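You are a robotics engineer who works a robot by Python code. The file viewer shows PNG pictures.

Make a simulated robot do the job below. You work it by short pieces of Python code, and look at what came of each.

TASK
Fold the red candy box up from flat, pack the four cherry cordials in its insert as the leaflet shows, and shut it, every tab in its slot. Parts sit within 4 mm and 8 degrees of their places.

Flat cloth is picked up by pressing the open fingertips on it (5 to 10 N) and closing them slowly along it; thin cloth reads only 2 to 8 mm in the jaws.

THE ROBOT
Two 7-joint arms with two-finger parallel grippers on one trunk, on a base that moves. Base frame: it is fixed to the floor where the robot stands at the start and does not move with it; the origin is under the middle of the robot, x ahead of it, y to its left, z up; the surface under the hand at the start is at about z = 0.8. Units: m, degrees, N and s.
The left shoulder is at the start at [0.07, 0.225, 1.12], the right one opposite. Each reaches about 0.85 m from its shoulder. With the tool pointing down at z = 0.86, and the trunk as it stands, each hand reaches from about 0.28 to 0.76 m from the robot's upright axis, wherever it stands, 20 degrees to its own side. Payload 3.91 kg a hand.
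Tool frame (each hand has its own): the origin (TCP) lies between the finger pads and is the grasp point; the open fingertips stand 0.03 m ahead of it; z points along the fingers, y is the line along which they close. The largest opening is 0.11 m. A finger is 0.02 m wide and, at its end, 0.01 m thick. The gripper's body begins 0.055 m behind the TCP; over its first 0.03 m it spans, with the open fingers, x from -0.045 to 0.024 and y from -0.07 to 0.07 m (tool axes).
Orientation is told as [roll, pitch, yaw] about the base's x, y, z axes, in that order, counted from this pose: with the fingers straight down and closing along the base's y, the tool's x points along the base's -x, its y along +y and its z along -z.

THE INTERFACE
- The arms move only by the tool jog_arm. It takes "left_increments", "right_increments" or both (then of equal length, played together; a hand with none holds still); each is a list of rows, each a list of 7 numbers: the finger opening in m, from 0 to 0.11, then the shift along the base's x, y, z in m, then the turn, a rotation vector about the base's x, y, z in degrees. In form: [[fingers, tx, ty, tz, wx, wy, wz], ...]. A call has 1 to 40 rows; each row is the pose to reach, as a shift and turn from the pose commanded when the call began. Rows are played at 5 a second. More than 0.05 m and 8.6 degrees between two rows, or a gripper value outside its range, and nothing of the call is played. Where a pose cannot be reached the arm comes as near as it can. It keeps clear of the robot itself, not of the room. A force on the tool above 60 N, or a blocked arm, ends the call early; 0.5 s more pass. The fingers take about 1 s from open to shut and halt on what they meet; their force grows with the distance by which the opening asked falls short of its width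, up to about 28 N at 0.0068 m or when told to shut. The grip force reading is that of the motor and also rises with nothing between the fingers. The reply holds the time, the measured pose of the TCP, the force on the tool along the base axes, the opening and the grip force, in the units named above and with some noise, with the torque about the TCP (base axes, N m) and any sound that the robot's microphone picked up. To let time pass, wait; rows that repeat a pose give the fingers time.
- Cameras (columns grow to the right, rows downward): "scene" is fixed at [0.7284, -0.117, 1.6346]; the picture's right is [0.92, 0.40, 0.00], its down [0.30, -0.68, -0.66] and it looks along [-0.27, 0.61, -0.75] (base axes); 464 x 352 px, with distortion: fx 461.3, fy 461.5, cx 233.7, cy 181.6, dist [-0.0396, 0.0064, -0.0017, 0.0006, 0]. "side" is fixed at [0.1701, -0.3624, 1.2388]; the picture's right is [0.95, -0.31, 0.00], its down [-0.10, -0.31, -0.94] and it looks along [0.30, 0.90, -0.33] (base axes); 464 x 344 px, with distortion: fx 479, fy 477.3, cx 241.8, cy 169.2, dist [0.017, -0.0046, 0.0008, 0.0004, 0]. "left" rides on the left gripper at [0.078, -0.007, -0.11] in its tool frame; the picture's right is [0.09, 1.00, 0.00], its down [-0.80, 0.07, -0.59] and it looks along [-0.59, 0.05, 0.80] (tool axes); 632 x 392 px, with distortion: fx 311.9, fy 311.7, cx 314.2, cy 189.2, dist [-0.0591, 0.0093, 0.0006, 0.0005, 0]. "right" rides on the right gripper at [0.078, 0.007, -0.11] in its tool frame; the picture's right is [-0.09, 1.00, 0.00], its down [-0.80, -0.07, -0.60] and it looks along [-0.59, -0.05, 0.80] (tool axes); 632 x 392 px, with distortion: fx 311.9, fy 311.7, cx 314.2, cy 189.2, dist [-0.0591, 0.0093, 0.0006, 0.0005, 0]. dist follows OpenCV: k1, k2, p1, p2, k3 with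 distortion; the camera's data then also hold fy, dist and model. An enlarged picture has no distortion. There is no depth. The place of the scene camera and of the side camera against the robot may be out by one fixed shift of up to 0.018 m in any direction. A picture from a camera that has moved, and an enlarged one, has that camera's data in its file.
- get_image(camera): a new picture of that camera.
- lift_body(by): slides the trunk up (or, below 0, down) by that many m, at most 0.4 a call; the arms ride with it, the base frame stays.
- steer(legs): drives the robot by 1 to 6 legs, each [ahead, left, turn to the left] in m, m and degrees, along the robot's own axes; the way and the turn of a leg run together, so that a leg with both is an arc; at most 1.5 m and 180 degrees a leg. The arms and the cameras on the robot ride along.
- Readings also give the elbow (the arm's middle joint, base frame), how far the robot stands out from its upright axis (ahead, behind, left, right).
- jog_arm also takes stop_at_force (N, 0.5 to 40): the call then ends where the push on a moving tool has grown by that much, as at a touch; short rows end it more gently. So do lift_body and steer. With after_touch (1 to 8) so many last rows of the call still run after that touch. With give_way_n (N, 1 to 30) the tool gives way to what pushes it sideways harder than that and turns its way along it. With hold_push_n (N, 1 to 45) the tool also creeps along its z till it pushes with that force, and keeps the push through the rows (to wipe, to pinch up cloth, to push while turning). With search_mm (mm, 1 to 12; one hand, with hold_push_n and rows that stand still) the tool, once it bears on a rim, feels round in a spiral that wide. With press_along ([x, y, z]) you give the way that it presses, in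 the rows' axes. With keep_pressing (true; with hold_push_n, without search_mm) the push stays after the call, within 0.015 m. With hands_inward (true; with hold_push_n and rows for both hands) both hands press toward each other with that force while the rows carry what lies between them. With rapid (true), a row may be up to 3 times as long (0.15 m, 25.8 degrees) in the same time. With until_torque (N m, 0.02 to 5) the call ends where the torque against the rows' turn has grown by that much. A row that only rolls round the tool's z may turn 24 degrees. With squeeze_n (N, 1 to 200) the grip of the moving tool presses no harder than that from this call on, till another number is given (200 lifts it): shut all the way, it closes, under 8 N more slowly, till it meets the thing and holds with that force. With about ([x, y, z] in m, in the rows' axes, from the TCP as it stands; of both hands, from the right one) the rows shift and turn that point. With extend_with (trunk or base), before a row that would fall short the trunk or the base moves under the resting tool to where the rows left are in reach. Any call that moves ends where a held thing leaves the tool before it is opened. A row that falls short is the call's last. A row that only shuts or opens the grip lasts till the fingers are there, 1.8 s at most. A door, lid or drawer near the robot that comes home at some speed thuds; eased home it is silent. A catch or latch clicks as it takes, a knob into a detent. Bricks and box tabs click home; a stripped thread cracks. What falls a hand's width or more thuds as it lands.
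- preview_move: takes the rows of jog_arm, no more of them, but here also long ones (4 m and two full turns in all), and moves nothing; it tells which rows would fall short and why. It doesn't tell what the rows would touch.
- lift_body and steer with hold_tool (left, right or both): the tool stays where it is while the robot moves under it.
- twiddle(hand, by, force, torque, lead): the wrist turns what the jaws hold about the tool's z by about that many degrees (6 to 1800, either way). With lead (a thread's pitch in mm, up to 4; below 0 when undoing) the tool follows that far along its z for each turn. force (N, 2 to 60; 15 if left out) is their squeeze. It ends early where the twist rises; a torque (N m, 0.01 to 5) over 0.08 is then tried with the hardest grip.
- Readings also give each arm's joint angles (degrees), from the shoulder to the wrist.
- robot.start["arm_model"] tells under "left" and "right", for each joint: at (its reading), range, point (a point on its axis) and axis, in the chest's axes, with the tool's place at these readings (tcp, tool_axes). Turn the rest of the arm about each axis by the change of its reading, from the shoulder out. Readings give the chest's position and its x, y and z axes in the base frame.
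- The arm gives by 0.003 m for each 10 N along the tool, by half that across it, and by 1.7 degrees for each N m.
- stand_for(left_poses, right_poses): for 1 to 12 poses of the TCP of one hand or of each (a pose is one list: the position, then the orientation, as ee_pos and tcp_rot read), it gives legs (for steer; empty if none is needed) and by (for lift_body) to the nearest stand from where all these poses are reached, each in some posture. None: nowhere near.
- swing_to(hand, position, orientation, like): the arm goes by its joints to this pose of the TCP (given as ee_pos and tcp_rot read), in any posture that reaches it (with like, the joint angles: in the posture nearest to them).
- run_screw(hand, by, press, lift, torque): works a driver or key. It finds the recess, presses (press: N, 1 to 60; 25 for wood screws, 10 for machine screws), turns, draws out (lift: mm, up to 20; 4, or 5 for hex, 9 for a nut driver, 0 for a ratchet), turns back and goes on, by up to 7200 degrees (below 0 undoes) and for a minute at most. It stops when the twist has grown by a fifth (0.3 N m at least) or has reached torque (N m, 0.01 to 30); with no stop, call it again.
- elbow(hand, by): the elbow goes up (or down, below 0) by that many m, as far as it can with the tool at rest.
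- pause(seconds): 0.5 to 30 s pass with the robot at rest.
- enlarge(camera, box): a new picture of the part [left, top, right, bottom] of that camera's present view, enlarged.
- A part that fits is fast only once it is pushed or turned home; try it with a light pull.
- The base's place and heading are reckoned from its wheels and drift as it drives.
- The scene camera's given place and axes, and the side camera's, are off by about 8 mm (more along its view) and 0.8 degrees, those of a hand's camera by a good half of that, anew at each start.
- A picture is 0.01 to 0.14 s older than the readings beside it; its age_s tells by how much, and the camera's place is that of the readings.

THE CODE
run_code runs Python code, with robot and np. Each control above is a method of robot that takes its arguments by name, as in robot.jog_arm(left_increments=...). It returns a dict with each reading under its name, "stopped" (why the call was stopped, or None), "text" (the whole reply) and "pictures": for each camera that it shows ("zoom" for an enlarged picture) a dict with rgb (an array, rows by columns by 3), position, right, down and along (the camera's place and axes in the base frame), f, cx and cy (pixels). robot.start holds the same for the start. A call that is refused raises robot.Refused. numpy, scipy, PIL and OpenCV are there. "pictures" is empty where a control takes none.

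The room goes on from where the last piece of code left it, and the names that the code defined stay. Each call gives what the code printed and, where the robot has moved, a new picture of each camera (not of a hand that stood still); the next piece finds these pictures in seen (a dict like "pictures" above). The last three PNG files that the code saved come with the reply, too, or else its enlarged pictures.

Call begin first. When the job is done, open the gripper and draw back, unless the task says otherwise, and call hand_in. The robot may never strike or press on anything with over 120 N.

Request:
begin()

```text
The code runs in /workdir/runs/start0.
t: 0.0
left_ee_pos: [0.3888, 0.4902, 1.1364]
left_tcp_rot: [-0.1, -0.1, 0.0]
left_ft_force: [-0.3, -0.3, 0.5]
left_torque: [0.01, -0.01, 0.0]
left_grip_width: 0.1099
left_grasp_force: 0.1
left_joint angles: [-2.3, 146.7, -4.3, 88.2, -83.9, 56.8, 90.5]
left_elbow: [0.1011, 0.3924, 1.3713]
right_ee_pos: [0.4372, 0.0775, 1.1314]
right_tcp_rot: [-0.1, 0.1, 0.0]
right_ft_force: [0.1, -0.4, -0.1]
right_torque: [-0.02, 0.02, 0.0]
right_grip_width: 0.1099
right_grasp_force: 0.0
right_joint angles: [157.8, -9.1, -128.3, 81.8, -43.6, 72.6, -171.0]
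right_elbow: [0.1925, -0.1628, 1.3839]
trunk travel left (down, up): [-0.615, 0.325]
robot x, y, heading: [-0.0012, -0.0005, -0.3]
stands out: [0.482, 0.265, 0.56, 0.286]
chest position: [0.0043, 0.0027, 1.1186]
chest axes: [[1.0, 0.0, -0.0031], [0.0, 1.0, -0.0022], [0.0031, 0.0022, 1.0]]
at 0 s; pictures: scene, right, left, side
```

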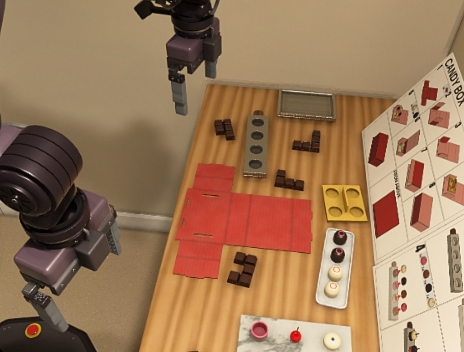

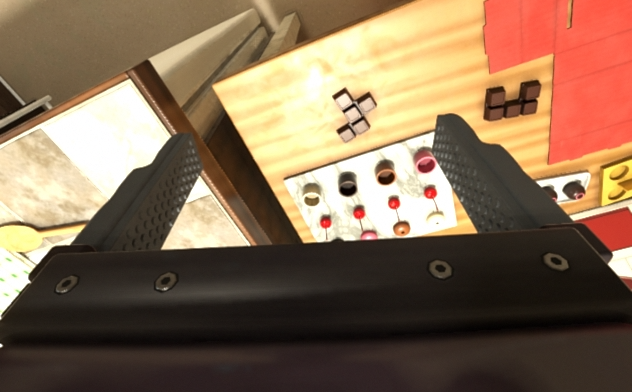

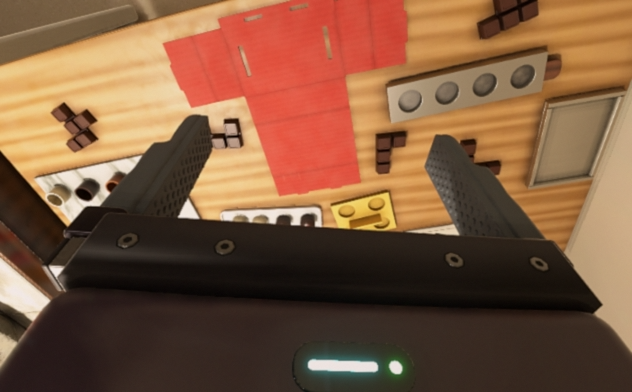

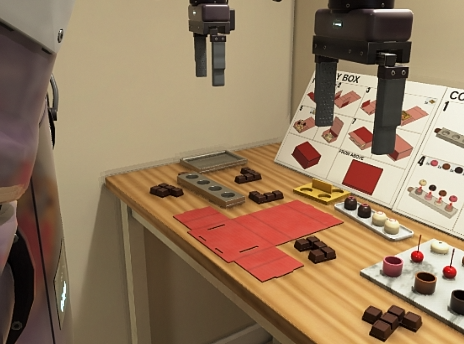

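```python
import numpy as np
from PIL import Image
print(robot.start.keys())
print(robot.start["arm_model"])
def save(p,name):
    Image.fromarray(np.asarray(p['rgb']).astype(np.uint8)).save(name)
r=robot.enlarge(camera="side",box=[270,55,440,205]); print(r['text']); save(r['pictures']['zoom'],'a.png')
r=robot.enlarge(camera="scene",box=[350,50,464,270]); save(r['pictures']['zoom'],'b.png')
r=robot.enlarge(camera="scene",box=[165,150,375,320]); save(r['pictures']['zoom'],'c.png')
print({k:v for k,v in r['pictures']['zoom'].items() if k!='rgb'})
```

```text
dict_keys(['stopped', 'text', 't', 'left_ee_pos', 'left_tcp_rot', 'left_ft_force', 'left_torque', 'left_grip_width', 'left_grasp_force', 'left_joint angles', 'left_elbow', 'right_ee_pos', 'right_tcp_rot', 'right_ft_force', 'right_torque', 'right_grip_width', 'right_grasp_force', 'right_joint angles', 'right_elbow', 'trunk travel left (down, up)', 'robot x, y, heading', 'stands out', 'chest position', 'chest axes', 'pictures', 'arm_model'])
{'left': {'at': [-2.33, 146.69, -4.34, 88.19, -83.85, 56.81, 90.54], 'range': [[-66.0, 170.0], [-23.0, 147.0], [-147.0, 147.0], [2.0, 144.0], [-84.0, 84.0], [-115.0, 115.0], [-172.0, 172.0]], 'point': [[0.0665, 0.1525, 0.0007], [0.0665, 0.2225, 0.0009], [0.0693, 0.2718, 0.0762], [0.0958, 0.388, 0.2502], [0.3795, 0.4218, 0.2521], [0.3803, 0.4847, 0.2112], [0.3807, 0.4849, 0.1562]], 'axis': [[0.0, -1.0, -0.0022], [0.9993, 0.0001, -0.0376], [-0.0314, -0.5473, -0.8363], [-0.0962, 0.8345, -0.5425], [0.0, -0.545, -0.8384], [-0.9999, 0.0092, -0.006], [-0.006, -0.0027, 1.0]], 'slides': [False, False, False, False, False, False, False], 'tcp': [0.3815, 0.4852, 0.0212], 'tool_axes': [[-1.0, -0.0003, -0.006], [-0.0003, 1.0, 0.0027], [0.006, 0.0027, -1.0]]}, 'right': {'at': [157.83, -9.09, -128.3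, 81.81, -43.58, 72.58, -170.98], 'range': [[-66.0, 170.0], [-23.0, 147.0], [-147.0, 147.0], [2.0, 144.0], [-84.0, 84.0], [-115.0, 115.0], [-172.0, 172.0]], 'point': [[0.0665, -0.1575, 0.0001], [0.0665, -0.2275, -0.0001], [0.0998, -0.2135, 0.0823], [0.188, -0.1652, 0.2678], [0.3578, 0.0608, 0.2266], [0.4286, 0.0722, 0.2046], [0.4289, 0.0723, 0.1496]], 'axis': [[0.0, -1.0, -0.0022], [0.9273, 0.0008, -0.3744], [0.3697, 0.156, 0.916], [-0.7644, 0.6115, 0.2044], [0.2907, 0.044, 0.9558], [-0.157, 0.9876, 0.0023], [0.0052, 0.0032, -1.0]], 'slides': [False, False, False, False, False, False, False], 'tcp': [0.4296, 0.0728, 0.0146], 'tool_axes': [[-1.0, -0.0002, -0.0052], [-0.0003, 1.0, 0.0032], [0.0052, 0.0032, -1.0]]}}
2.31 times; it has an f, cx and cy of its own
{'position': array([ 0.7284, -0.117 ,  1.6346]), 'right': array([0.9154, 0.4025, 0.    ]), 'down': array([ 0.3007, -0.6839, -0.6647]), 'along': array([-0.2675,  0.6085, -0.7471]), 'f': 954.7, 'cx': 156.1, 'cy': 65.4, 'age_s': 0.023}
at 0 s; pictures: a.png, b.png, c.png
```

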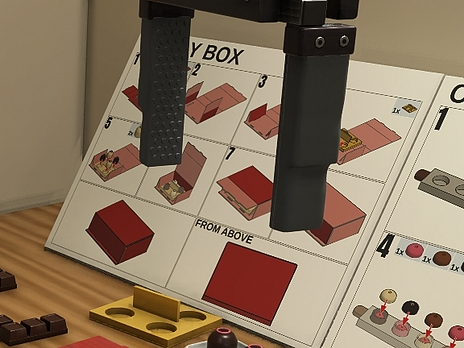

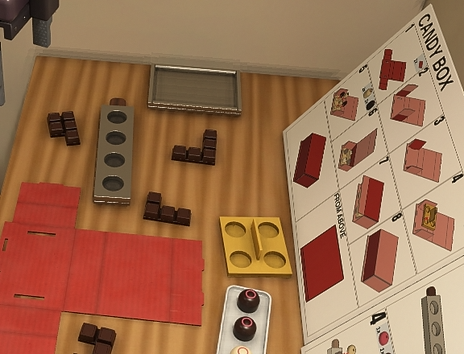

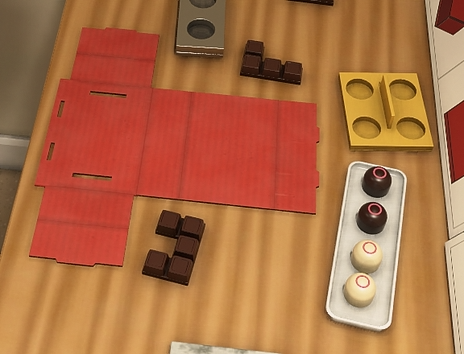

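```python
import cv2, time
from scipy.spatial.transform import Rotation as Rot
np.set_printoptions(precision=4,suppress=True,linewidth=150)
def ray(p,u,v):
    f=p['f']; fy=p.get('fy',f); 
    K=np.array([[f,0,p['cx']],[0,fy,p['cy']],[0,0,1.]])
    if p.get('dist') is not None:
        xy=cv2.undistortPoints(np.array([[[u,v]]],float),K,np.array(p['dist'],float))[0,0]
    else: xy=((u-p['cx'])/f,(v-p['cy'])/fy)
    d=np.array(p['along'])+xy[0]*np.array(p['right'])+xy[1]*np.array(p['down'])
    return np.array(p['position'],float),d/np.linalg.norm(d)
def hit(p,u,v,z=0.8):
    o,d=ray(p,u,v); return o+d*(z-o[2])/d[2]
def proj(p,P):
    P=np.atleast_2d(np.array(P,float))-np.array(p['position'])
    c=np.stack([P@np.array(p['right']),P@np.array(p['down']),P@np.array(p['along'])],1)
    f=p['f']; fy=p.get('fy',f)
    K=np.array([[f,0,p['cx']],[0,fy,p['cy']],[0,0,1.]])
    dist=np.array(p['dist'],float) if p.get('dist') is not None else np.zeros(5)
    return cv2.projectPoints(c,np.zeros(3),np.zeros(3),K,dist)[0][:,0,:]
def tri(obs):
    A=np.zeros((3,3));b=np.zeros(3)
    for p,u,v in obs:
        o,d=ray(p,u,v);M=np.eye(3)-np.outer(d,d);A+=M;b+=M@o
    X=np.linalg.solve(A,b)
    return X,[np.round(proj(p,X)[0]-[u,v],1) for p,u,v in obs]
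S=robot.start['pictures']
for k in S: print(k,{a:b for a,b in S[k].items() if a!='rgb'})
Z=r['pictures']['zoom']
for n,(u,v) in dict(sideL1=(79,29),sideL2=(159,35),frontL=(60,79),frontR=(35,186),sideR1=(29,256),sideR2=(123,266),lidL=(317,102),lidR=(316,213),ins1=(339,71),ins2=(417,73),ins3=(433,147),ins4=(349,146),c1=(376,182),c4=(360,290)).items():
    print(n,hit(Z,u,v))
s=S['scene']
for n,(u,v) in dict(leafBL=(362,131),leafBR=(374,265),tabL=(209,85),tabN=(140,350)).items(): print(n,hit(s,u,v))
print(tri([(s,362,131),(S['side'],274,161)]))
print(tri([(s,455,53),(S['side'],316,69)]))
```

```text
scene {'position': array([ 0.7284, -0.117 ,  1.6346]), 'right': array([0.9154, 0.4025, 0.    ]), 'down': array([ 0.3007, -0.6839, -0.6647]), 'along': array([-0.2675,  0.6085, -0.7471]), 'f': 461.3, 'cx': 233.7, 'cy': 181.6, 'fy': 461.5, 'dist': array([-0.0396,  0.0064, -0.0017,  0.0006,  0.    ]), 'model': 'radial', 'age_s': 0.023}
right {'position': array([0.3598, 0.0856, 1.2416]), 'right': array([ 0.0871,  0.9962, -0.0022]), 'down': array([ 0.8019, -0.0688,  0.5935]), 'along': array([ 0.5911, -0.0535, -0.8048]), 'f': 311.9, 'cx': 314.2, 'cy': 189.2, 'fy': 311.7, 'dist': array([-0.0591,  0.0093,  0.0006,  0.0005,  0.    ]), 'model': 'radial', 'age_s': 0.022}
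left {'position': array([0.3108, 0.484 , 1.2459]), 'right': array([-0.0881,  0.9961, -0.0015]), 'down': array([0.8009, 0.0717, 0.5945]), 'along': array([ 0.5923,  0.0512, -0.8041]), 'f': 311.9, 'cx': 314.2, 'cy': 189.2, 'fy': 311.7, 'dist': array([-0.0591,  0.0093,  0.0006,  0.0005,  0.    ]), 'model': 'radial', 'age_s': 0.042}
side {'position': array([ 0.1701, -0.3624,  1.2388]), 'right': array([ 0.9497, -0.3132,  0.    ]), 'down': array([-0.1025, -0.3107, -0.945 ]), 'along': array([ 0.296 ,  0.8974, -0.3271]), 'f': 479.0, 'cx': 241.8, 'cy': 169.2, 'fy': 477.3, 'dist': array([ 0.017 , -0.0046,  0.0008,  0.0004,  0.    ]), 'model': 'radial', 'age_s': 0.044}
sideL1 [0.3203 0.5792 0.8   ]
sideL2 [0.413 0.609 0.8  ]
frontL [0.3364 0.4988 0.8   ]
frontR [0.3813 0.3561 0.8   ]
sideR1 [0.416  0.2799 0.8   ]
sideR2 [0.5062 0.3073 0.8   ]
lidL [0.6185 0.5853 0.8   ]
lidR [0.6619 0.4429 0.8   ]
ins1 [0.628  0.6405 0.8   ]
ins2 [0.7118 0.674  0.8   ]
ins3 [0.753  0.5752 0.8   ]
ins4 [0.669  0.5398 0.8   ]
c1 [0.7083 0.5054 0.8   ]
c4 [0.7272 0.3759 0.8   ]
leafBL [0.6724 0.8683 0.8   ]
leafBR [0.7928 0.4668 0.8   ]
tabL [0.2072 0.8856 0.8   ]
tabN [0.4386 0.1137 0.8   ]
(array([0.6724, 0.8609, 0.807 ]), [array([-0.1, -0.2]), array([0.2, 0.1])])
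(array([0.8212, 0.9142, 1.0568]), [array([-0.5, -1.2]), array([0.8, 0.6])])
at 0 s; pictures: none, as the robot has not moved
```

```python
R0=np.diag([-1.,1,-1])
last=robot.start
def rpy2R(a): return Rot.from_euler('xyz',a,degrees=True).as_matrix()@R0
def R2rpy(R): return Rot.from_matrix(R@R0.T).as_euler('xyz',degrees=True)
def pose(h): return np.array(last[h+'_ee_pos'],float), rpy2R(last[h+'_tcp_rot'])
grip={'left':0.11,'right':0.11}
def rows_for(h,wps,step=0.03,ang=7,p0=None,R0_=None):
    p,R=pose(h)
    if p0 is not None: p,R=p0,R0_
    rows=[];pc,Rc=p,R;g=grip[h]
    for w in wps:
        P=np.array(w[0],float) if w[0] is not None else pc
        Rt=w[1] if len(w)>1 and w[1] is not None else Rc
        if len(w)>2 and w[2] is not None: g=w[2]
        rv=Rot.from_matrix(Rt@Rc.T).as_rotvec()
        n=max(1,int(np.ceil(np.linalg.norm(P-pc)/step)),int(np.ceil(np.degrees(np.linalg.norm(rv))/ang)))
        for i in range(1,n+1):
            Pi=pc+(P-pc)*i/n; Ri=Rot.from_rotvec(rv*i/n).as_matrix()@Rc
            rows.append([g,*(Pi-p),*np.degrees(Rot.from_matrix(Ri@R.T).as_rotvec())])
        pc,Rc=P,Rt
    return [[float(x) for x in r] for r in rows]
def status(r=None):
    r=r or last
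    for h in('left','right'):
        print(h,np.array(r[h+'_ee_pos']),np.array(r[h+'_tcp_rot']),'F',r[h+'_ft_force'],'w',r[h+'_grip_width'],'g',r[h+'_grasp_force'],'q',r[h+'_joint angles'])
    print('t',r['t'],'stopped',r['stopped'])
def mv(left=None,right=None,step=0.03,ang=7,**kw):
    global last
    a={}
    if left is not None: a['left']=rows_for('left',left,step,ang)
    if right is not None: a['right']=rows_for('right',right,step,ang)
    n=max(len(v) for v in a.values())
    for h in a:
        a[h]+= [a[h][-1]]*(n-len(a[h])); grip[h]=a[h][-1][0]
    last=robot.jog_arm(**{h+'_increments':v for h,v in a.items()},**kw)
    return last
rw=rows_for('left',[([0.56,0.62,1.10],rpy2R([0,-35,17]))])
print(robot.preview_move(left_increments=rw)['text'])
r=mv(left=[([0.56,0.62,1.10],rpy2R([0,-35,17]))],right=[([0.35,-0.1,1.22],None)])
print(r['text'])
```

```text
every row is in reach
t: 1.9
left_ee_pos: [0.4748, 0.5567, 1.1167]
left_tcp_rot: [1.2, -17.1, 8.3]
left_ft_force: [-0.2, 0.2, -0.5]
left_torque: [0.03, 0.0, 0.01]
left_grip_width: 0.1099
left_grasp_force: 0.0
left_joint angles: [-6.2, 135.7, -1.0, 79.6, -66.9, 42.4, 106.7]
left_elbow: [0.1135, 0.4355, 1.3297]
right_ee_pos: [0.3973, -0.0003, 1.1705]
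right_tcp_rot: [-0.2, 0.1, 0.0]
right_ft_force: [-0.1, -0.1, 0.0]
right_torque: [-0.04, 0.02, 0.03]
right_grip_width: 0.1099
right_grasp_force: 0.1
right_joint angles: [169.8, 3.2, -131.1, 96.4, -42.6, 75.4, -173.5]
right_elbow: [0.1351, -0.2278, 1.4159]
right hand out of reach, approached as far as the arm can: row 4 (row 4: joint 1, 7 at its end (1 is at the shoulder); short by 0.014 m and 0.0 degrees)
left joints allow a turn about the tool's z of: [290.0, -70.0]
right joints allow a turn about the tool's z of: [360.0, 0.0]
trunk travel left (down, up): [-0.615, 0.325]
robot x, y, heading: [-0.0012, -0.0005, -0.3]
stands out: [0.503, 0.265, 0.627, 0.292]
chest position: [0.0043, 0.0027, 1.1188]
chest axes: [[1.0, 0.0, -0.0031], [0.0, 1.0, -0.0023], [0.0031, 0.0023, 1.0]]
at 2 s; pictures: scene, right, left, side
```

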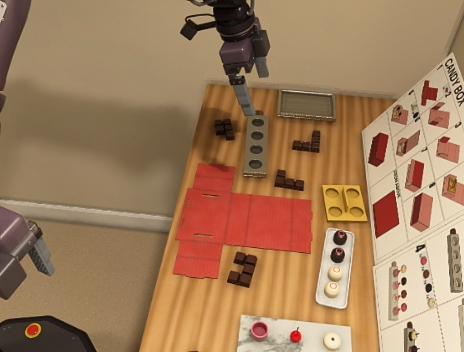

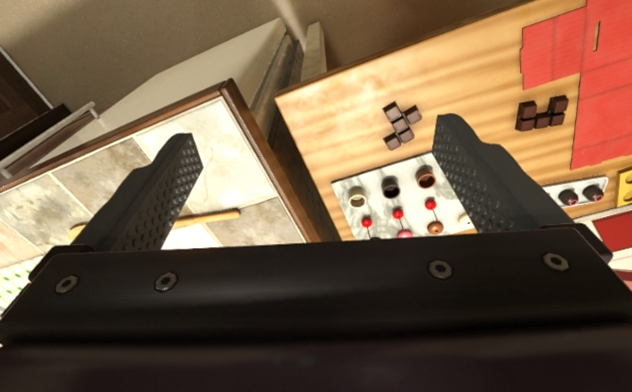

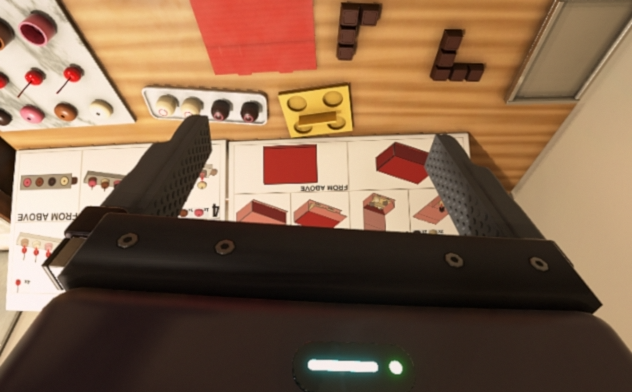

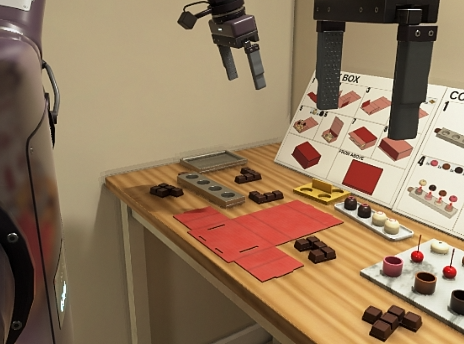

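```python
r=mv(left=[([0.58,0.65,1.12],rpy2R([0,-45,17]))])
status()
def zoom(cam,box,name,rot=False,scale=1):
    z=robot.enlarge(camera=cam,box=[int(b) for b in box])['pictures']['zoom']
    im=np.asarray(z['rgb']).astype(np.uint8)
    if rot: im=im[::-1,::-1]
    if scale!=1: im=cv2.resize(im,None,fx=scale,fy=scale,interpolation=cv2.INTER_CUBIC)
    Image.fromarray(np.ascontiguousarray(im)).save(name)
    return z
z=zoom('left',[190,10,450,230],'a.png',True,1.5)
```

```text
left [0.5783 0.6472 1.1213] [  0.4 -45.2  16.5] F [-0.1, 0.4, 0.1] w 0.1099 g 0.0 q [-13.4, 122.2, 6.4, 69.1, -43.8, 21.5, 114.2]
right [ 0.3963 -0.0004  1.1686] [-0.1  0.1  0. ] F [-0.8, 0.4, -0.1] w 0.1099 g 0.1 q [169.8, 3.4, -131.0, 96.7, -42.7, 75.3, -173.5]
t 4.1 stopped None
at 4 s; pictures: scene, left, side, a.png
```

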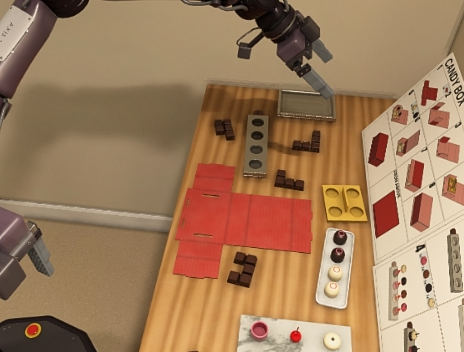

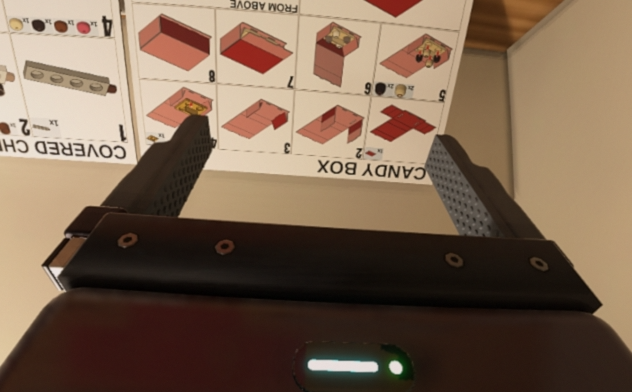

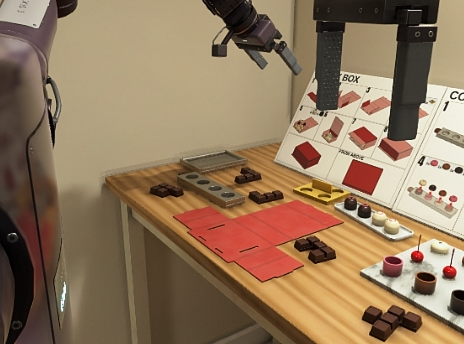

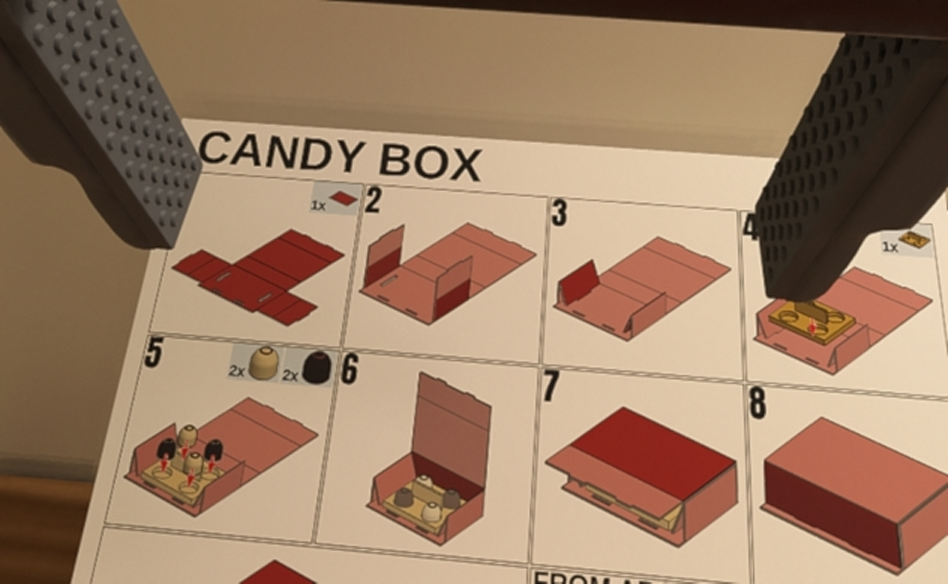

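```python
z=zoom('left',[340,85,445,160],'a.png',True,1.6)
z=zoom('left',[360,25,465,100],'b.png',True,1.6)
z=zoom('left',[280,15,385,90],'c.png',True,1.6)
```

```text
at 4 s; pictures: a.png, b.png, c.png
```

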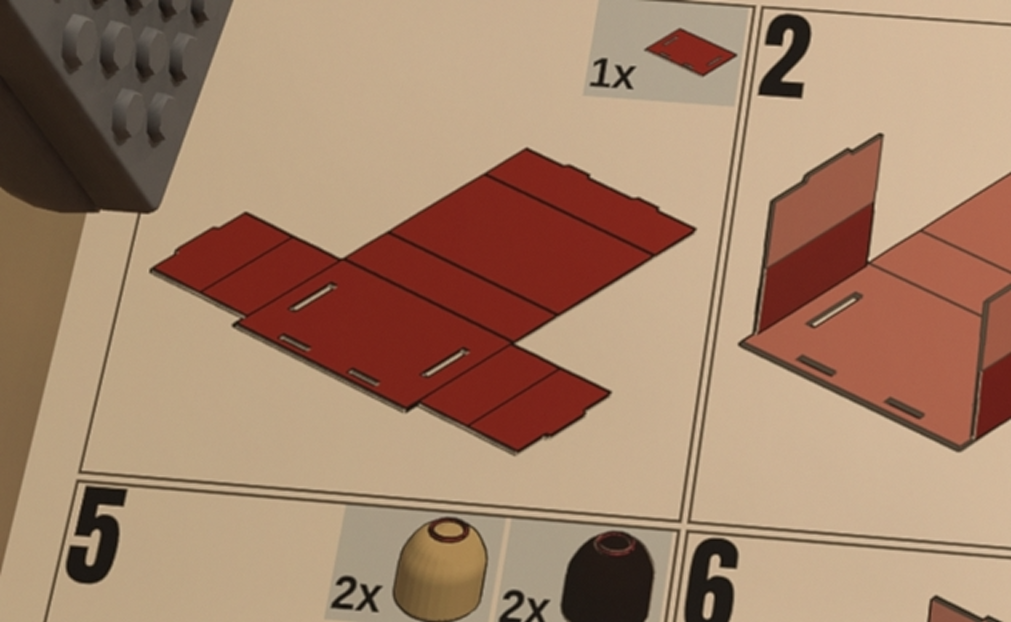

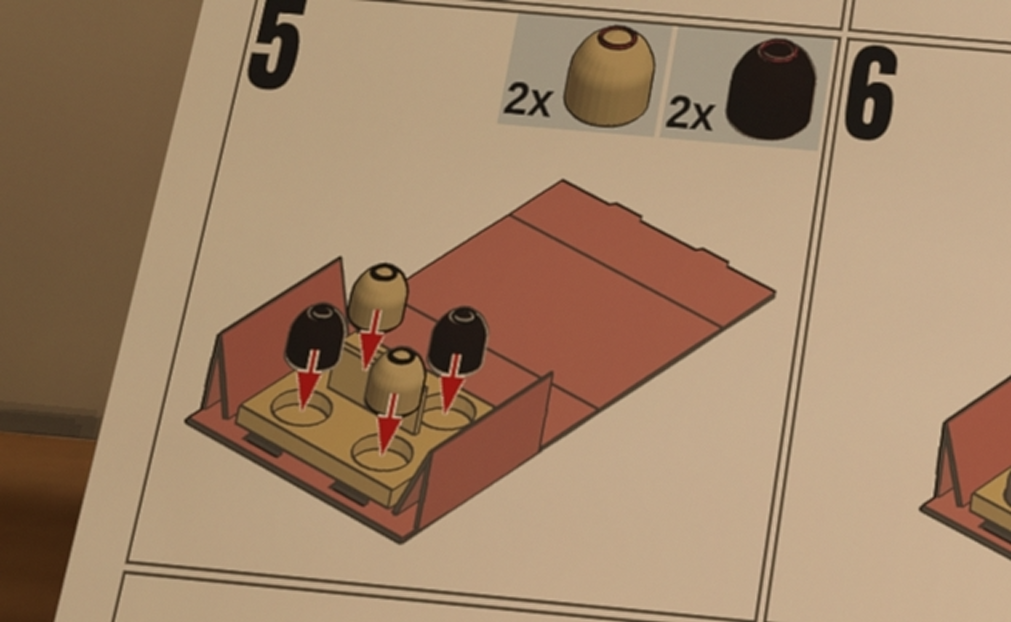

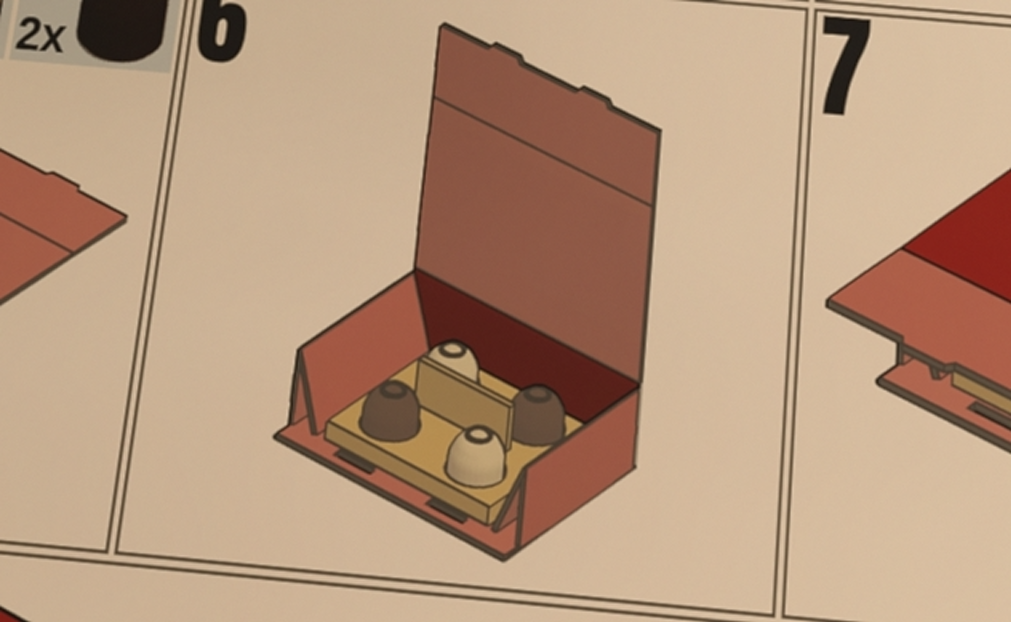

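```python
z=zoom('left',[215,85,375,160],'a.png',True,1.8)
z=zoom('left',[132,10,300,85],'b.png',True,1.8)
z=zoom('left',[130,75,235,150],'c.png',True,1.6)
```

```text
at 4 s; pictures: a.png, b.png, c.png
```

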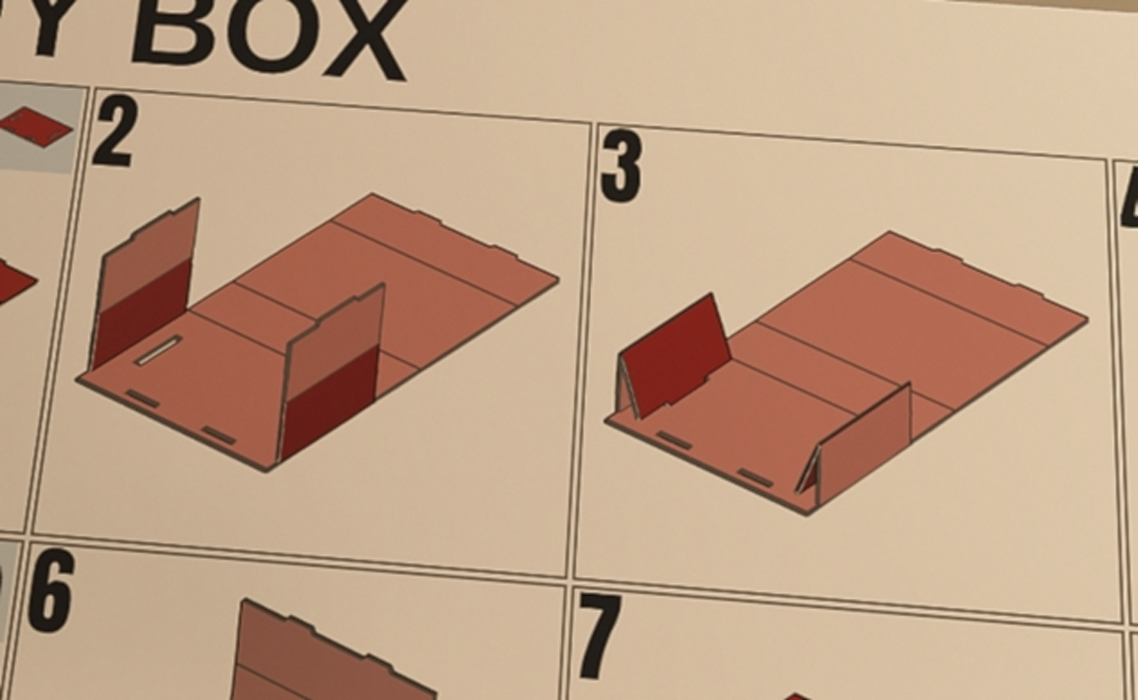

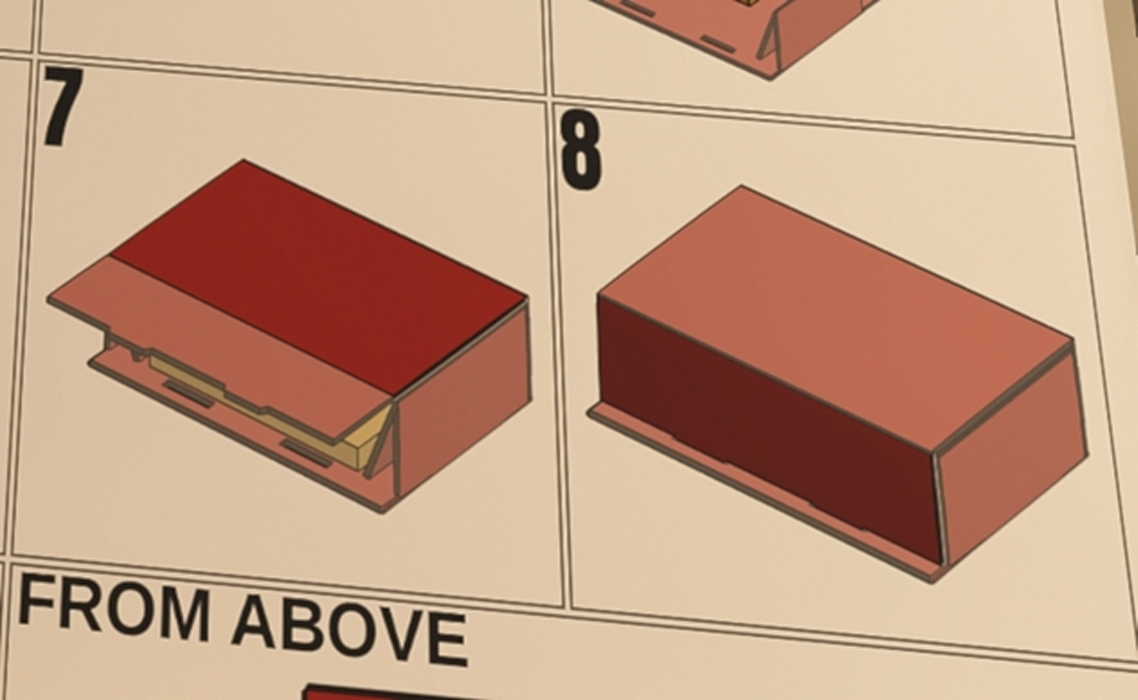

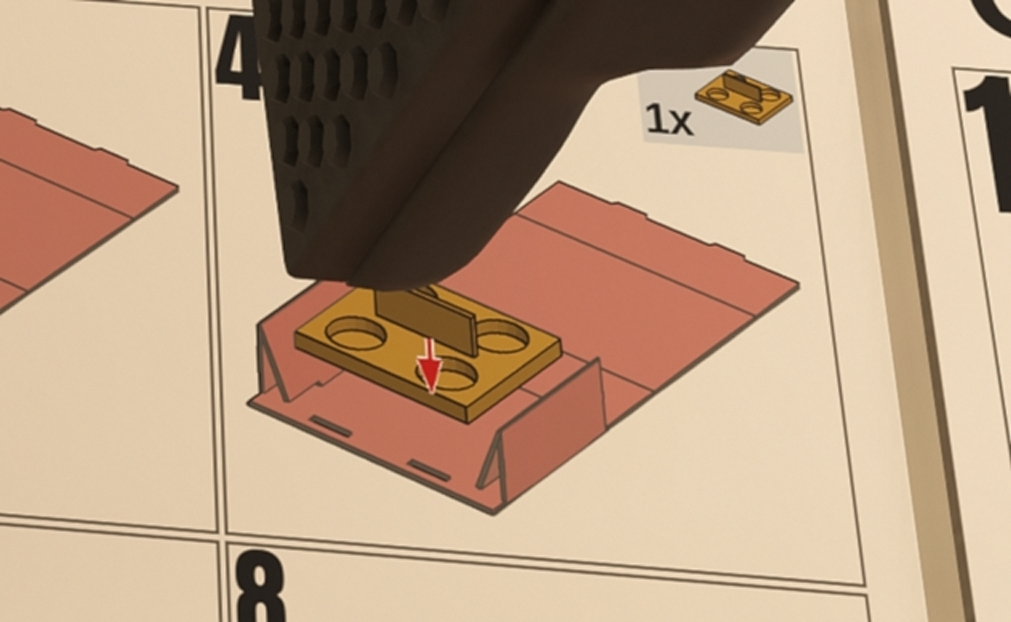

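```python
z1=zoom('side',[165,195,260,265],'a.png',False,2)
z2=zoom('side',[215,225,310,295],'b.png',False,2)
z3=zoom('side',[265,175,360,245],'c.png',False,2)
```

```text
at 4 s; pictures: a.png, b.png, c.png
```

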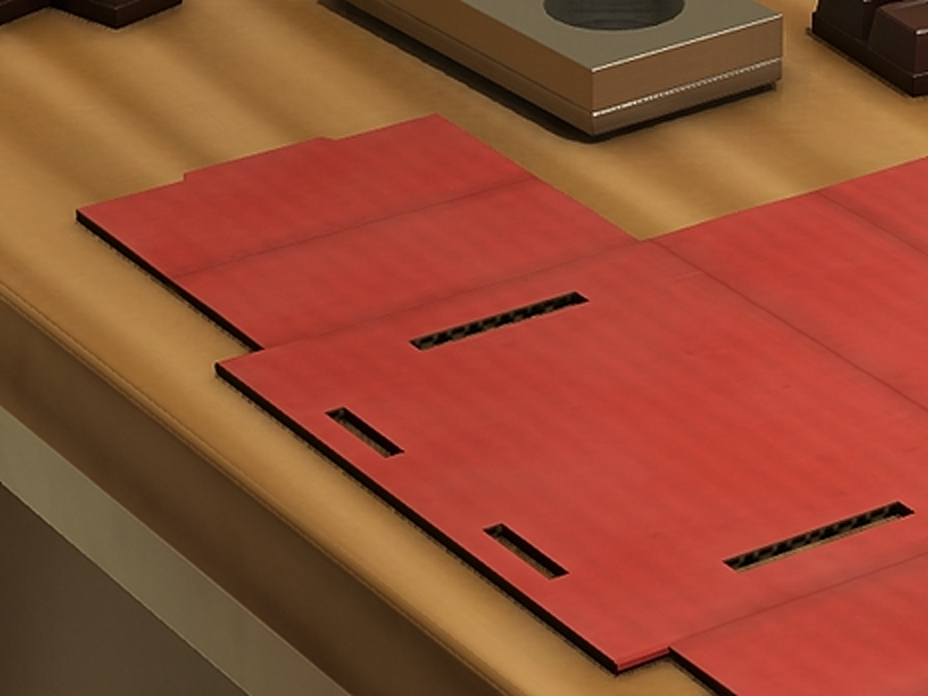

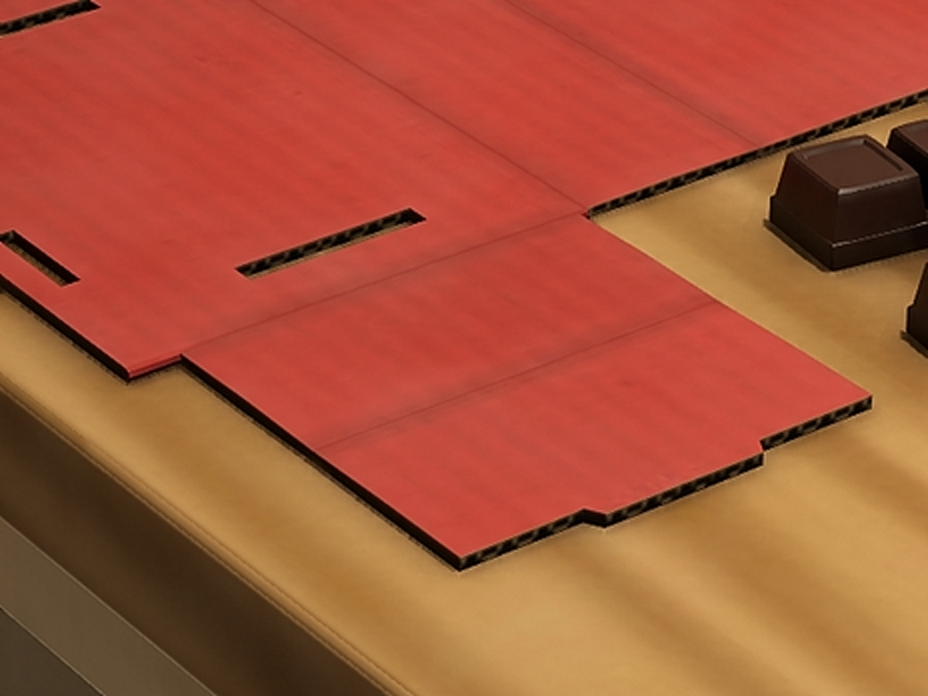

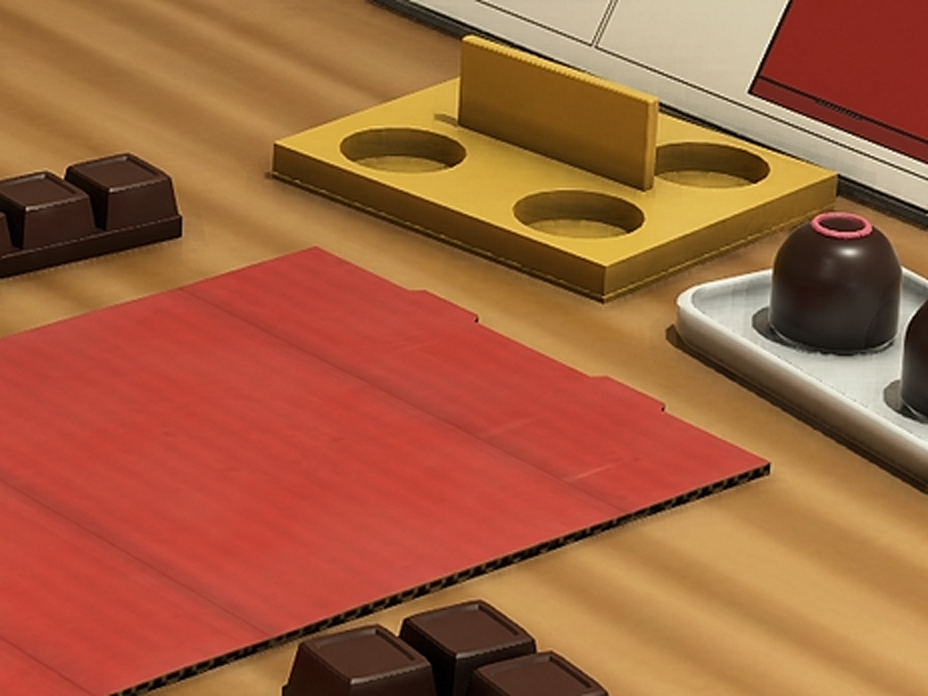

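```python
from scipy.optimize import least_squares
AM=robot.start['arm_model']
def fk(h,q,full=False):
    m=AM[h]; R=np.eye(3); t=np.zeros(3); pts=[]
    for i in range(7):
        a=np.array(m['axis'][i],float); a/=np.linalg.norm(a); p=np.array(m['point'][i],float)
        pts.append(R@p+t)
        Ri=Rot.from_rotvec(a*np.radians(q[i]-m['at'][i])).as_matrix()
        t=R@(p-Ri@p)+t; R=R@Ri
    P=R@np.array(m['tcp'])+t; Rt=R@np.array(m['tool_axes'],float).T
    return (P,Rt,np.array(pts)) if full else (P,Rt)
def chest(r=None):
    r=r or last
    return np.array(r['chest position'],float),np.array(r['chest axes'],float).T
for h in('left','right'):
    c,C=chest(); P,Rt=fk(h,last[h+'_joint angles']); print(c+C@P,R2rpy(C@Rt),last[h+'_ee_pos'],last[h+'_tcp_rot'])
def ik(h,P,R,q0,ch=None,w=0.002):
    c,C=ch or chest(); Pl=C.T@(np.array(P)-c); Rl=C.T@R
    rg=np.array(AM[h]['range']); mid=rg.mean(1); half=(rg[:,1]-rg[:,0])/2
    def f(q):
        p,r=fk(h,q)
        return np.r_[(p-Pl)*10,Rot.from_matrix(r@Rl.T).as_rotvec(),w*10*((q-mid)/half)**3]
    s=least_squares(f,np.clip(q0,rg[:,0]+.1,rg[:,1]-.1),bounds=(rg[:,0],rg[:,1]),x_scale=50,max_nfev=60)
    e=f(s.x); q=s.x
    pts=fk(h,q,True)[2]@C.T+c
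    return q,np.linalg.norm(e[:6]),np.min(np.minimum(q-rg[:,0],rg[:,1]-q)),pts
rng=np.random.default_rng(0)
def iks(h,P,R,n=14,ch=None):
    rg=np.array(AM[h]['range']); out=[]
    for i in range(n):
        q,e,m,pts=ik(h,P,R,rng.uniform(rg[:,0],rg[:,1]),ch)
        if e<0.01 and not any(np.abs(q-o[0]).max()<8 for o in out): out.append((q,m,pts[3]))
    return sorted(out,key=lambda o:-o[1])
ch0=(np.array([0,0,1.1186]),np.eye(3))
t0=time.time()
for h,P,a in [('left',[0.39,0.22,0.83],[0,0,-90]),('left',[0.39,0.22,0.83],[0,0,90]),('left',[0.39,0.1,0.83],[0,0,0]),('right',[0.39,-0.05,0.83],[0,0,90]),('right',[0.39,-0.05,0.83],[0,0,-90]),('right',[0.39,0.05,0.83],[0,0,0])]:
    print(h,P,a)
    for o in iks(h,P,rpy2R(a),ch=ch0): print('   ',o[0].round(0),round(o[1]),o[2].round(2))
print(time.time()-t0)
```

```text
[0.5759 0.645  1.1241] [  0.4356 -45.4259  16.4275] [0.5783, 0.6472, 1.1213] [0.4, -45.2, 16.5]
[ 0.3931 -0.0031  1.1696] [-0.0102 -0.0257  0.0845] [0.3963, -0.0004, 1.1686] [-0.1, 0.1, 0.0]
left [0.39, 0.22, 0.83] [0, 0, -90]
    [ 113.   53. -123.  122.  -71.    4.   66.] 13 [0.25 0.45 1.19]
    [-51. 137.  36. 124. -55.  10.  70.] 10 [0.25 0.42 1.25]
left [0.39, 0.22, 0.83] [0, 0, 90]
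    [ 113.   53. -123.  122.  -71.    5. -114.] 13 [0.25 0.45 1.19]
    [ -51.  137.   36.  124.  -55.   10. -110.] 10 [0.25 0.42 1.25]
left [0.39, 0.1, 0.83] [0, 0, 0]
    [ 100.   33. -107.  116.  -76.    3.  172.] 0 [0.32 0.37 1.16]
right [0.39, -0.05, 0.83] [0, 0, 90]
    [ 112.   18. -119.  113.  -62.   11.   92.] 22 [ 0.34 -0.3   1.22]
right [0.39, -0.05, 0.83] [0, 0, -90]
    [ 112.   18. -119.  113.  -62.   12.  -88.] 22 [ 0.34 -0.3   1.22]
right [0.39, 0.05, 0.83] [0, 0, 0]
    [ 118.   -4. -123.  101.  -51.   22. -166.] 6 [ 0.33 -0.19  1.25]
7.003256797790527
at 4 s; pictures: none, as the robot has not moved
```

```python
def TR(tx=0,ty=0,yaw=0,head=0):
    # yaw about own axis first, then lean: tx>0 body leans to -Y(right); ty>0 body leans to +X (away)
    return Rot.from_euler('z',head,degrees=True).as_matrix()@Rot.from_euler('y',ty,degrees=True).as_matrix()@Rot.from_euler('x',tx,degrees=True).as_matrix()@Rot.from_euler('z',yaw,degrees=True).as_matrix()@R0
tests=[('left',[0.40,0.24,0.83],TR(0,0,-90)),('left',[0.40,0.24,0.83],TR(-35,0,-90)),('left',[0.40,0.15,0.87],TR(35,0,-90)),('left',[0.40,0.12,0.83],TR(-35,0,-90)),('left',[0.40,0.12,0.83],TR(0,0,0)),
('right',[0.40,-0.08,0.83],TR(0,0,90)),('right',[0.40,-0.08,0.83],TR(35,0,90)),('right',[0.40,0.0,0.87],TR(-35,0,90)),('right',[0.40,0.05,0.83],TR(35,0,90)),('right',[0.71,0.0,0.84],TR(0,0,90)),('left',[0.73,0.15,0.84],TR(0,0,-90))]
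for H in(1.2,1.3,1.38):
    print('H',H); ch0=(np.array([0,0,H]),np.eye(3))
    for h,P,R in tests:
        o=iks(h,P,R,n=6,ch=ch0)
        print('  ',h,P,R2rpy(R).round(0),[(x[0].round(0).tolist(),round(x[1]),x[2].round(2).tolist()) for x in o[:2]])
```

```text
H 1.2
   left [0.4, 0.24, 0.83] [  0.   0. -90.] [([92.0, 55.0, -115.0, 113.0, -68.0, -7.0, 55.0], 16, [0.25, 0.46, 1.2])]
   left [0.4, 0.24, 0.83] [ -0. -35. -90.] [([59.0, 74.0, -82.0, 106.0, -54.0, 17.0, 29.0], 30, [0.15, 0.51, 1.15]), ([-58.0, 125.0, 13.0, 109.0, -12.0, 27.0, 50.0], 8, [0.23, 0.47, 1.28])]
   left [0.4, 0.15, 0.87] [  0.  35. -90.] []
   left [0.4, 0.12, 0.83] [ -0. -35. -90.] [([60.0, 60.0, -84.0, 111.0, -51.0, 5.0, 43.0], 33, [0.21, 0.47, 1.12])]
   left [0.4, 0.12, 0.83] [0. 0. 0.] [([1.0, 7.0, -25.0, 114.0, 19.0, -113.0, 8.0], 2, [0.09, 0.25, 0.9])]
   right [0.4, -0.08, 0.83] [ 0.  0. 90.] [([4.0, 5.0, -31.0, 111.0, 17.0, -113.0, -75.0], 2, [0.1, -0.24, 0.9])]
   right [0.4, -0.08, 0.83] [  0. -35.  90.] [([61.0, 54.0, -85.0, 111.0, -51.0, 1.0, 48.0], 33, [0.24, -0.46, 1.11])]
   right [0.4, 0.0, 0.87] [-0. 35. 90.] []
   right [0.4, 0.05, 0.83] [  0. -35.  90.] [([60.0, 32.0, -84.0, 102.0, -53.0, -10.0, 58.0], 31, [0.3, -0.37, 1.07])]
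   right [0.71, 0.0, 0.84] [ 0.  0. 90.] []
   left [0.73, 0.15, 0.84] [  0.   0. -90.] []
H 1.3
   left [0.4, 0.24, 0.83] [  0.   0. -90.] [([68.0, 52.0, -102.0, 99.0, -63.0, -18.0, 44.0], 21, [0.25, 0.45, 1.22])]
   left [0.4, 0.24, 0.83] [ -0. -35. -90.] [([44.0, 64.0, -78.0, 91.0, -48.0, 14.0, 19.0], 36, [0.17, 0.48, 1.2])]
   left [0.4, 0.15, 0.87] [  0.  35. -90.] []
   left [0.4, 0.12, 0.83] [ -0. -35. -90.] [([44.0, 53.0, -78.0, 96.0, -46.0, 1.0, 30.0], 38, [0.21, 0.45, 1.16]), ([1.0, -23.0, 12.0, 95.0, 56.0, -104.0, -156.0], 0, [0.09, 0.11, 1.02])]
   left [0.4, 0.12, 0.83] [0. 0. 0.] [([-3.0, 5.0, -25.0, 101.0, 28.0, -97.0, -2.0], 18, [0.07, 0.24, 1.0])]
   right [0.4, -0.08, 0.83] [ 0.  0. 90.] [([75.0, 23.0, -112.0, 93.0, -63.0, -15.0, 69.0], 21, [0.34, -0.33, 1.22])]
   right [0.4, -0.08, 0.83] [  0. -35.  90.] [([45.0, 47.0, -79.0, 96.0, -46.0, -3.0, 33.0], 38, [0.22, -0.43, 1.15])]
   right [0.4, 0.0, 0.87] [-0. 35. 90.] []
   right [0.4, 0.05, 0.83] [  0. -35.  90.] []
   right [0.71, 0.0, 0.84] [ 0.  0. 90.] []
   left [0.73, 0.15, 0.84] [  0.   0. -90.] []
H 1.38
   left [0.4, 0.24, 0.83] [  0.   0. -90.] [([-4.0, 6.0, 6.0, 87.0, -47.0, -81.0, -49.0], 29, [0.06, 0.26, 1.08])]
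   left [0.4, 0.24, 0.83] [ -0. -35. -90.] [([71.0, -3.0, 138.0, 67.0, 73.0, -11.0, 104.0], 9, [0.35, 0.22, 1.27]), ([17.0, -13.0, 36.0, 68.0, 72.0, -100.0, 167.0], 5, [0.17, 0.17, 1.1])]
   left [0.4, 0.15, 0.87] [  0.  35. -90.] [([16.0, 17.0, -54.0, 84.0, 2.0, -106.0, -45.0], 9, [0.16, 0.3, 1.11]), ([75.0, -3.0, -134.0, 70.0, -79.0, -7.0, 81.0], 5, [0.35, 0.19, 1.29])]
   left [0.4, 0.12, 0.83] [ -0. -35. -90.] [([35.0, 44.0, -75.0, 80.0, -44.0, 2.0, 18.0], 40, [0.2, 0.42, 1.2]), ([15.0, 33.0, -37.0, 76.0, -62.0, -15.0, 0.0], 22, [0.15, 0.38, 1.13])]
   left [0.4, 0.12, 0.83] [0. 0. 0.] [([0.0, 6.0, -15.0, 85.0, -44.0, -81.0, 58.0], 29, [0.09, 0.25, 1.08]), ([44.0, 30.0, -80.0, 80.0, -65.0, -35.0, 129.0], 19, [0.26, 0.36, 1.19])]
   right [0.4, -0.08, 0.83] [ 0.  0. 90.] [([4.0, 5.0, -22.0, 82.0, -44.0, -81.0, -25.0], 28, [0.11, -0.25, 1.08]), ([56.0, 22.0, -98.0, 78.0, -62.0, -26.0, 51.0], 22, [0.3, -0.32, 1.22])]
   right [0.4, -0.08, 0.83] [  0. -35.  90.] [([35.0, 39.0, -74.0, 80.0, -44.0, -2.0, 20.0], 40, [0.21, -0.4, 1.18]), ([21.0, 33.0, -50.0, 78.0, -56.0, -13.0, 8.0], 28, [0.17, -0.38, 1.14])]
   right [0.4, 0.0, 0.87] [-0. 35. 90.] [([25.0, -6.0, -63.0, 60.0, 4.0, -108.0, -38.0], 7, [0.2, -0.18, 1.12])]
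   right [0.4, 0.05, 0.83] [  0. -35.  90.] [([35.0, 21.0, -74.0, 72.0, -43.0, -12.0, 24.0], 41, [0.24, -0.31, 1.15]), ([20.0, 13.0, -47.0, 70.0, -53.0, -27.0, 5.0], 31, [0.18, -0.28, 1.11])]
   right [0.71, 0.0, 0.84] [ 0.  0. 90.] []
   left [0.73, 0.15, 0.84] [  0.   0. -90.] []
at 4 s; pictures: none, as the robot has not moved
```

```python
s=seen['scene'] if 'scene' in seen else S['scene']
s=S['scene']
z=zoom('scene',[0,150,230,352],'a.png',False,2)
th=np.radians(16.7); eX=np.array([np.cos(th),np.sin(th),0]); eY=np.array([-np.sin(th),np.cos(th),0])
for n,(u,v),zz in [('floorwall1',(60,222),0),('floorwall2',(165,233),0),('tabcorner',(209,85),.8),('tabback',(390,99),.8),('tabedge',(140,350),.8)]:
    P=hit(s,u,v,zz); print(n,P,P@eX,P@eY)
z=zoom('side',[0,140,260,344],'b.png',False,2)
```

```text
floorwall1 [-0.4643  0.6851  0.    ] -0.24782642182038656 0.7896626014041356
floorwall2 [-0.0091  0.8225 -0.    ] 0.22769435800452056 0.7904450762264161
tabcorner [0.2072 0.8856 0.8   ] 0.45294504694855914 0.7886620611597154
tabback [0.7152 1.0374 0.8   ] 0.9831203275150756 0.7881669140046155
tabedge [0.4386 0.1137 0.8   ] 0.45281311345450986 -0.017162298749031905
at 4 s; pictures: a.png, b.png
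```

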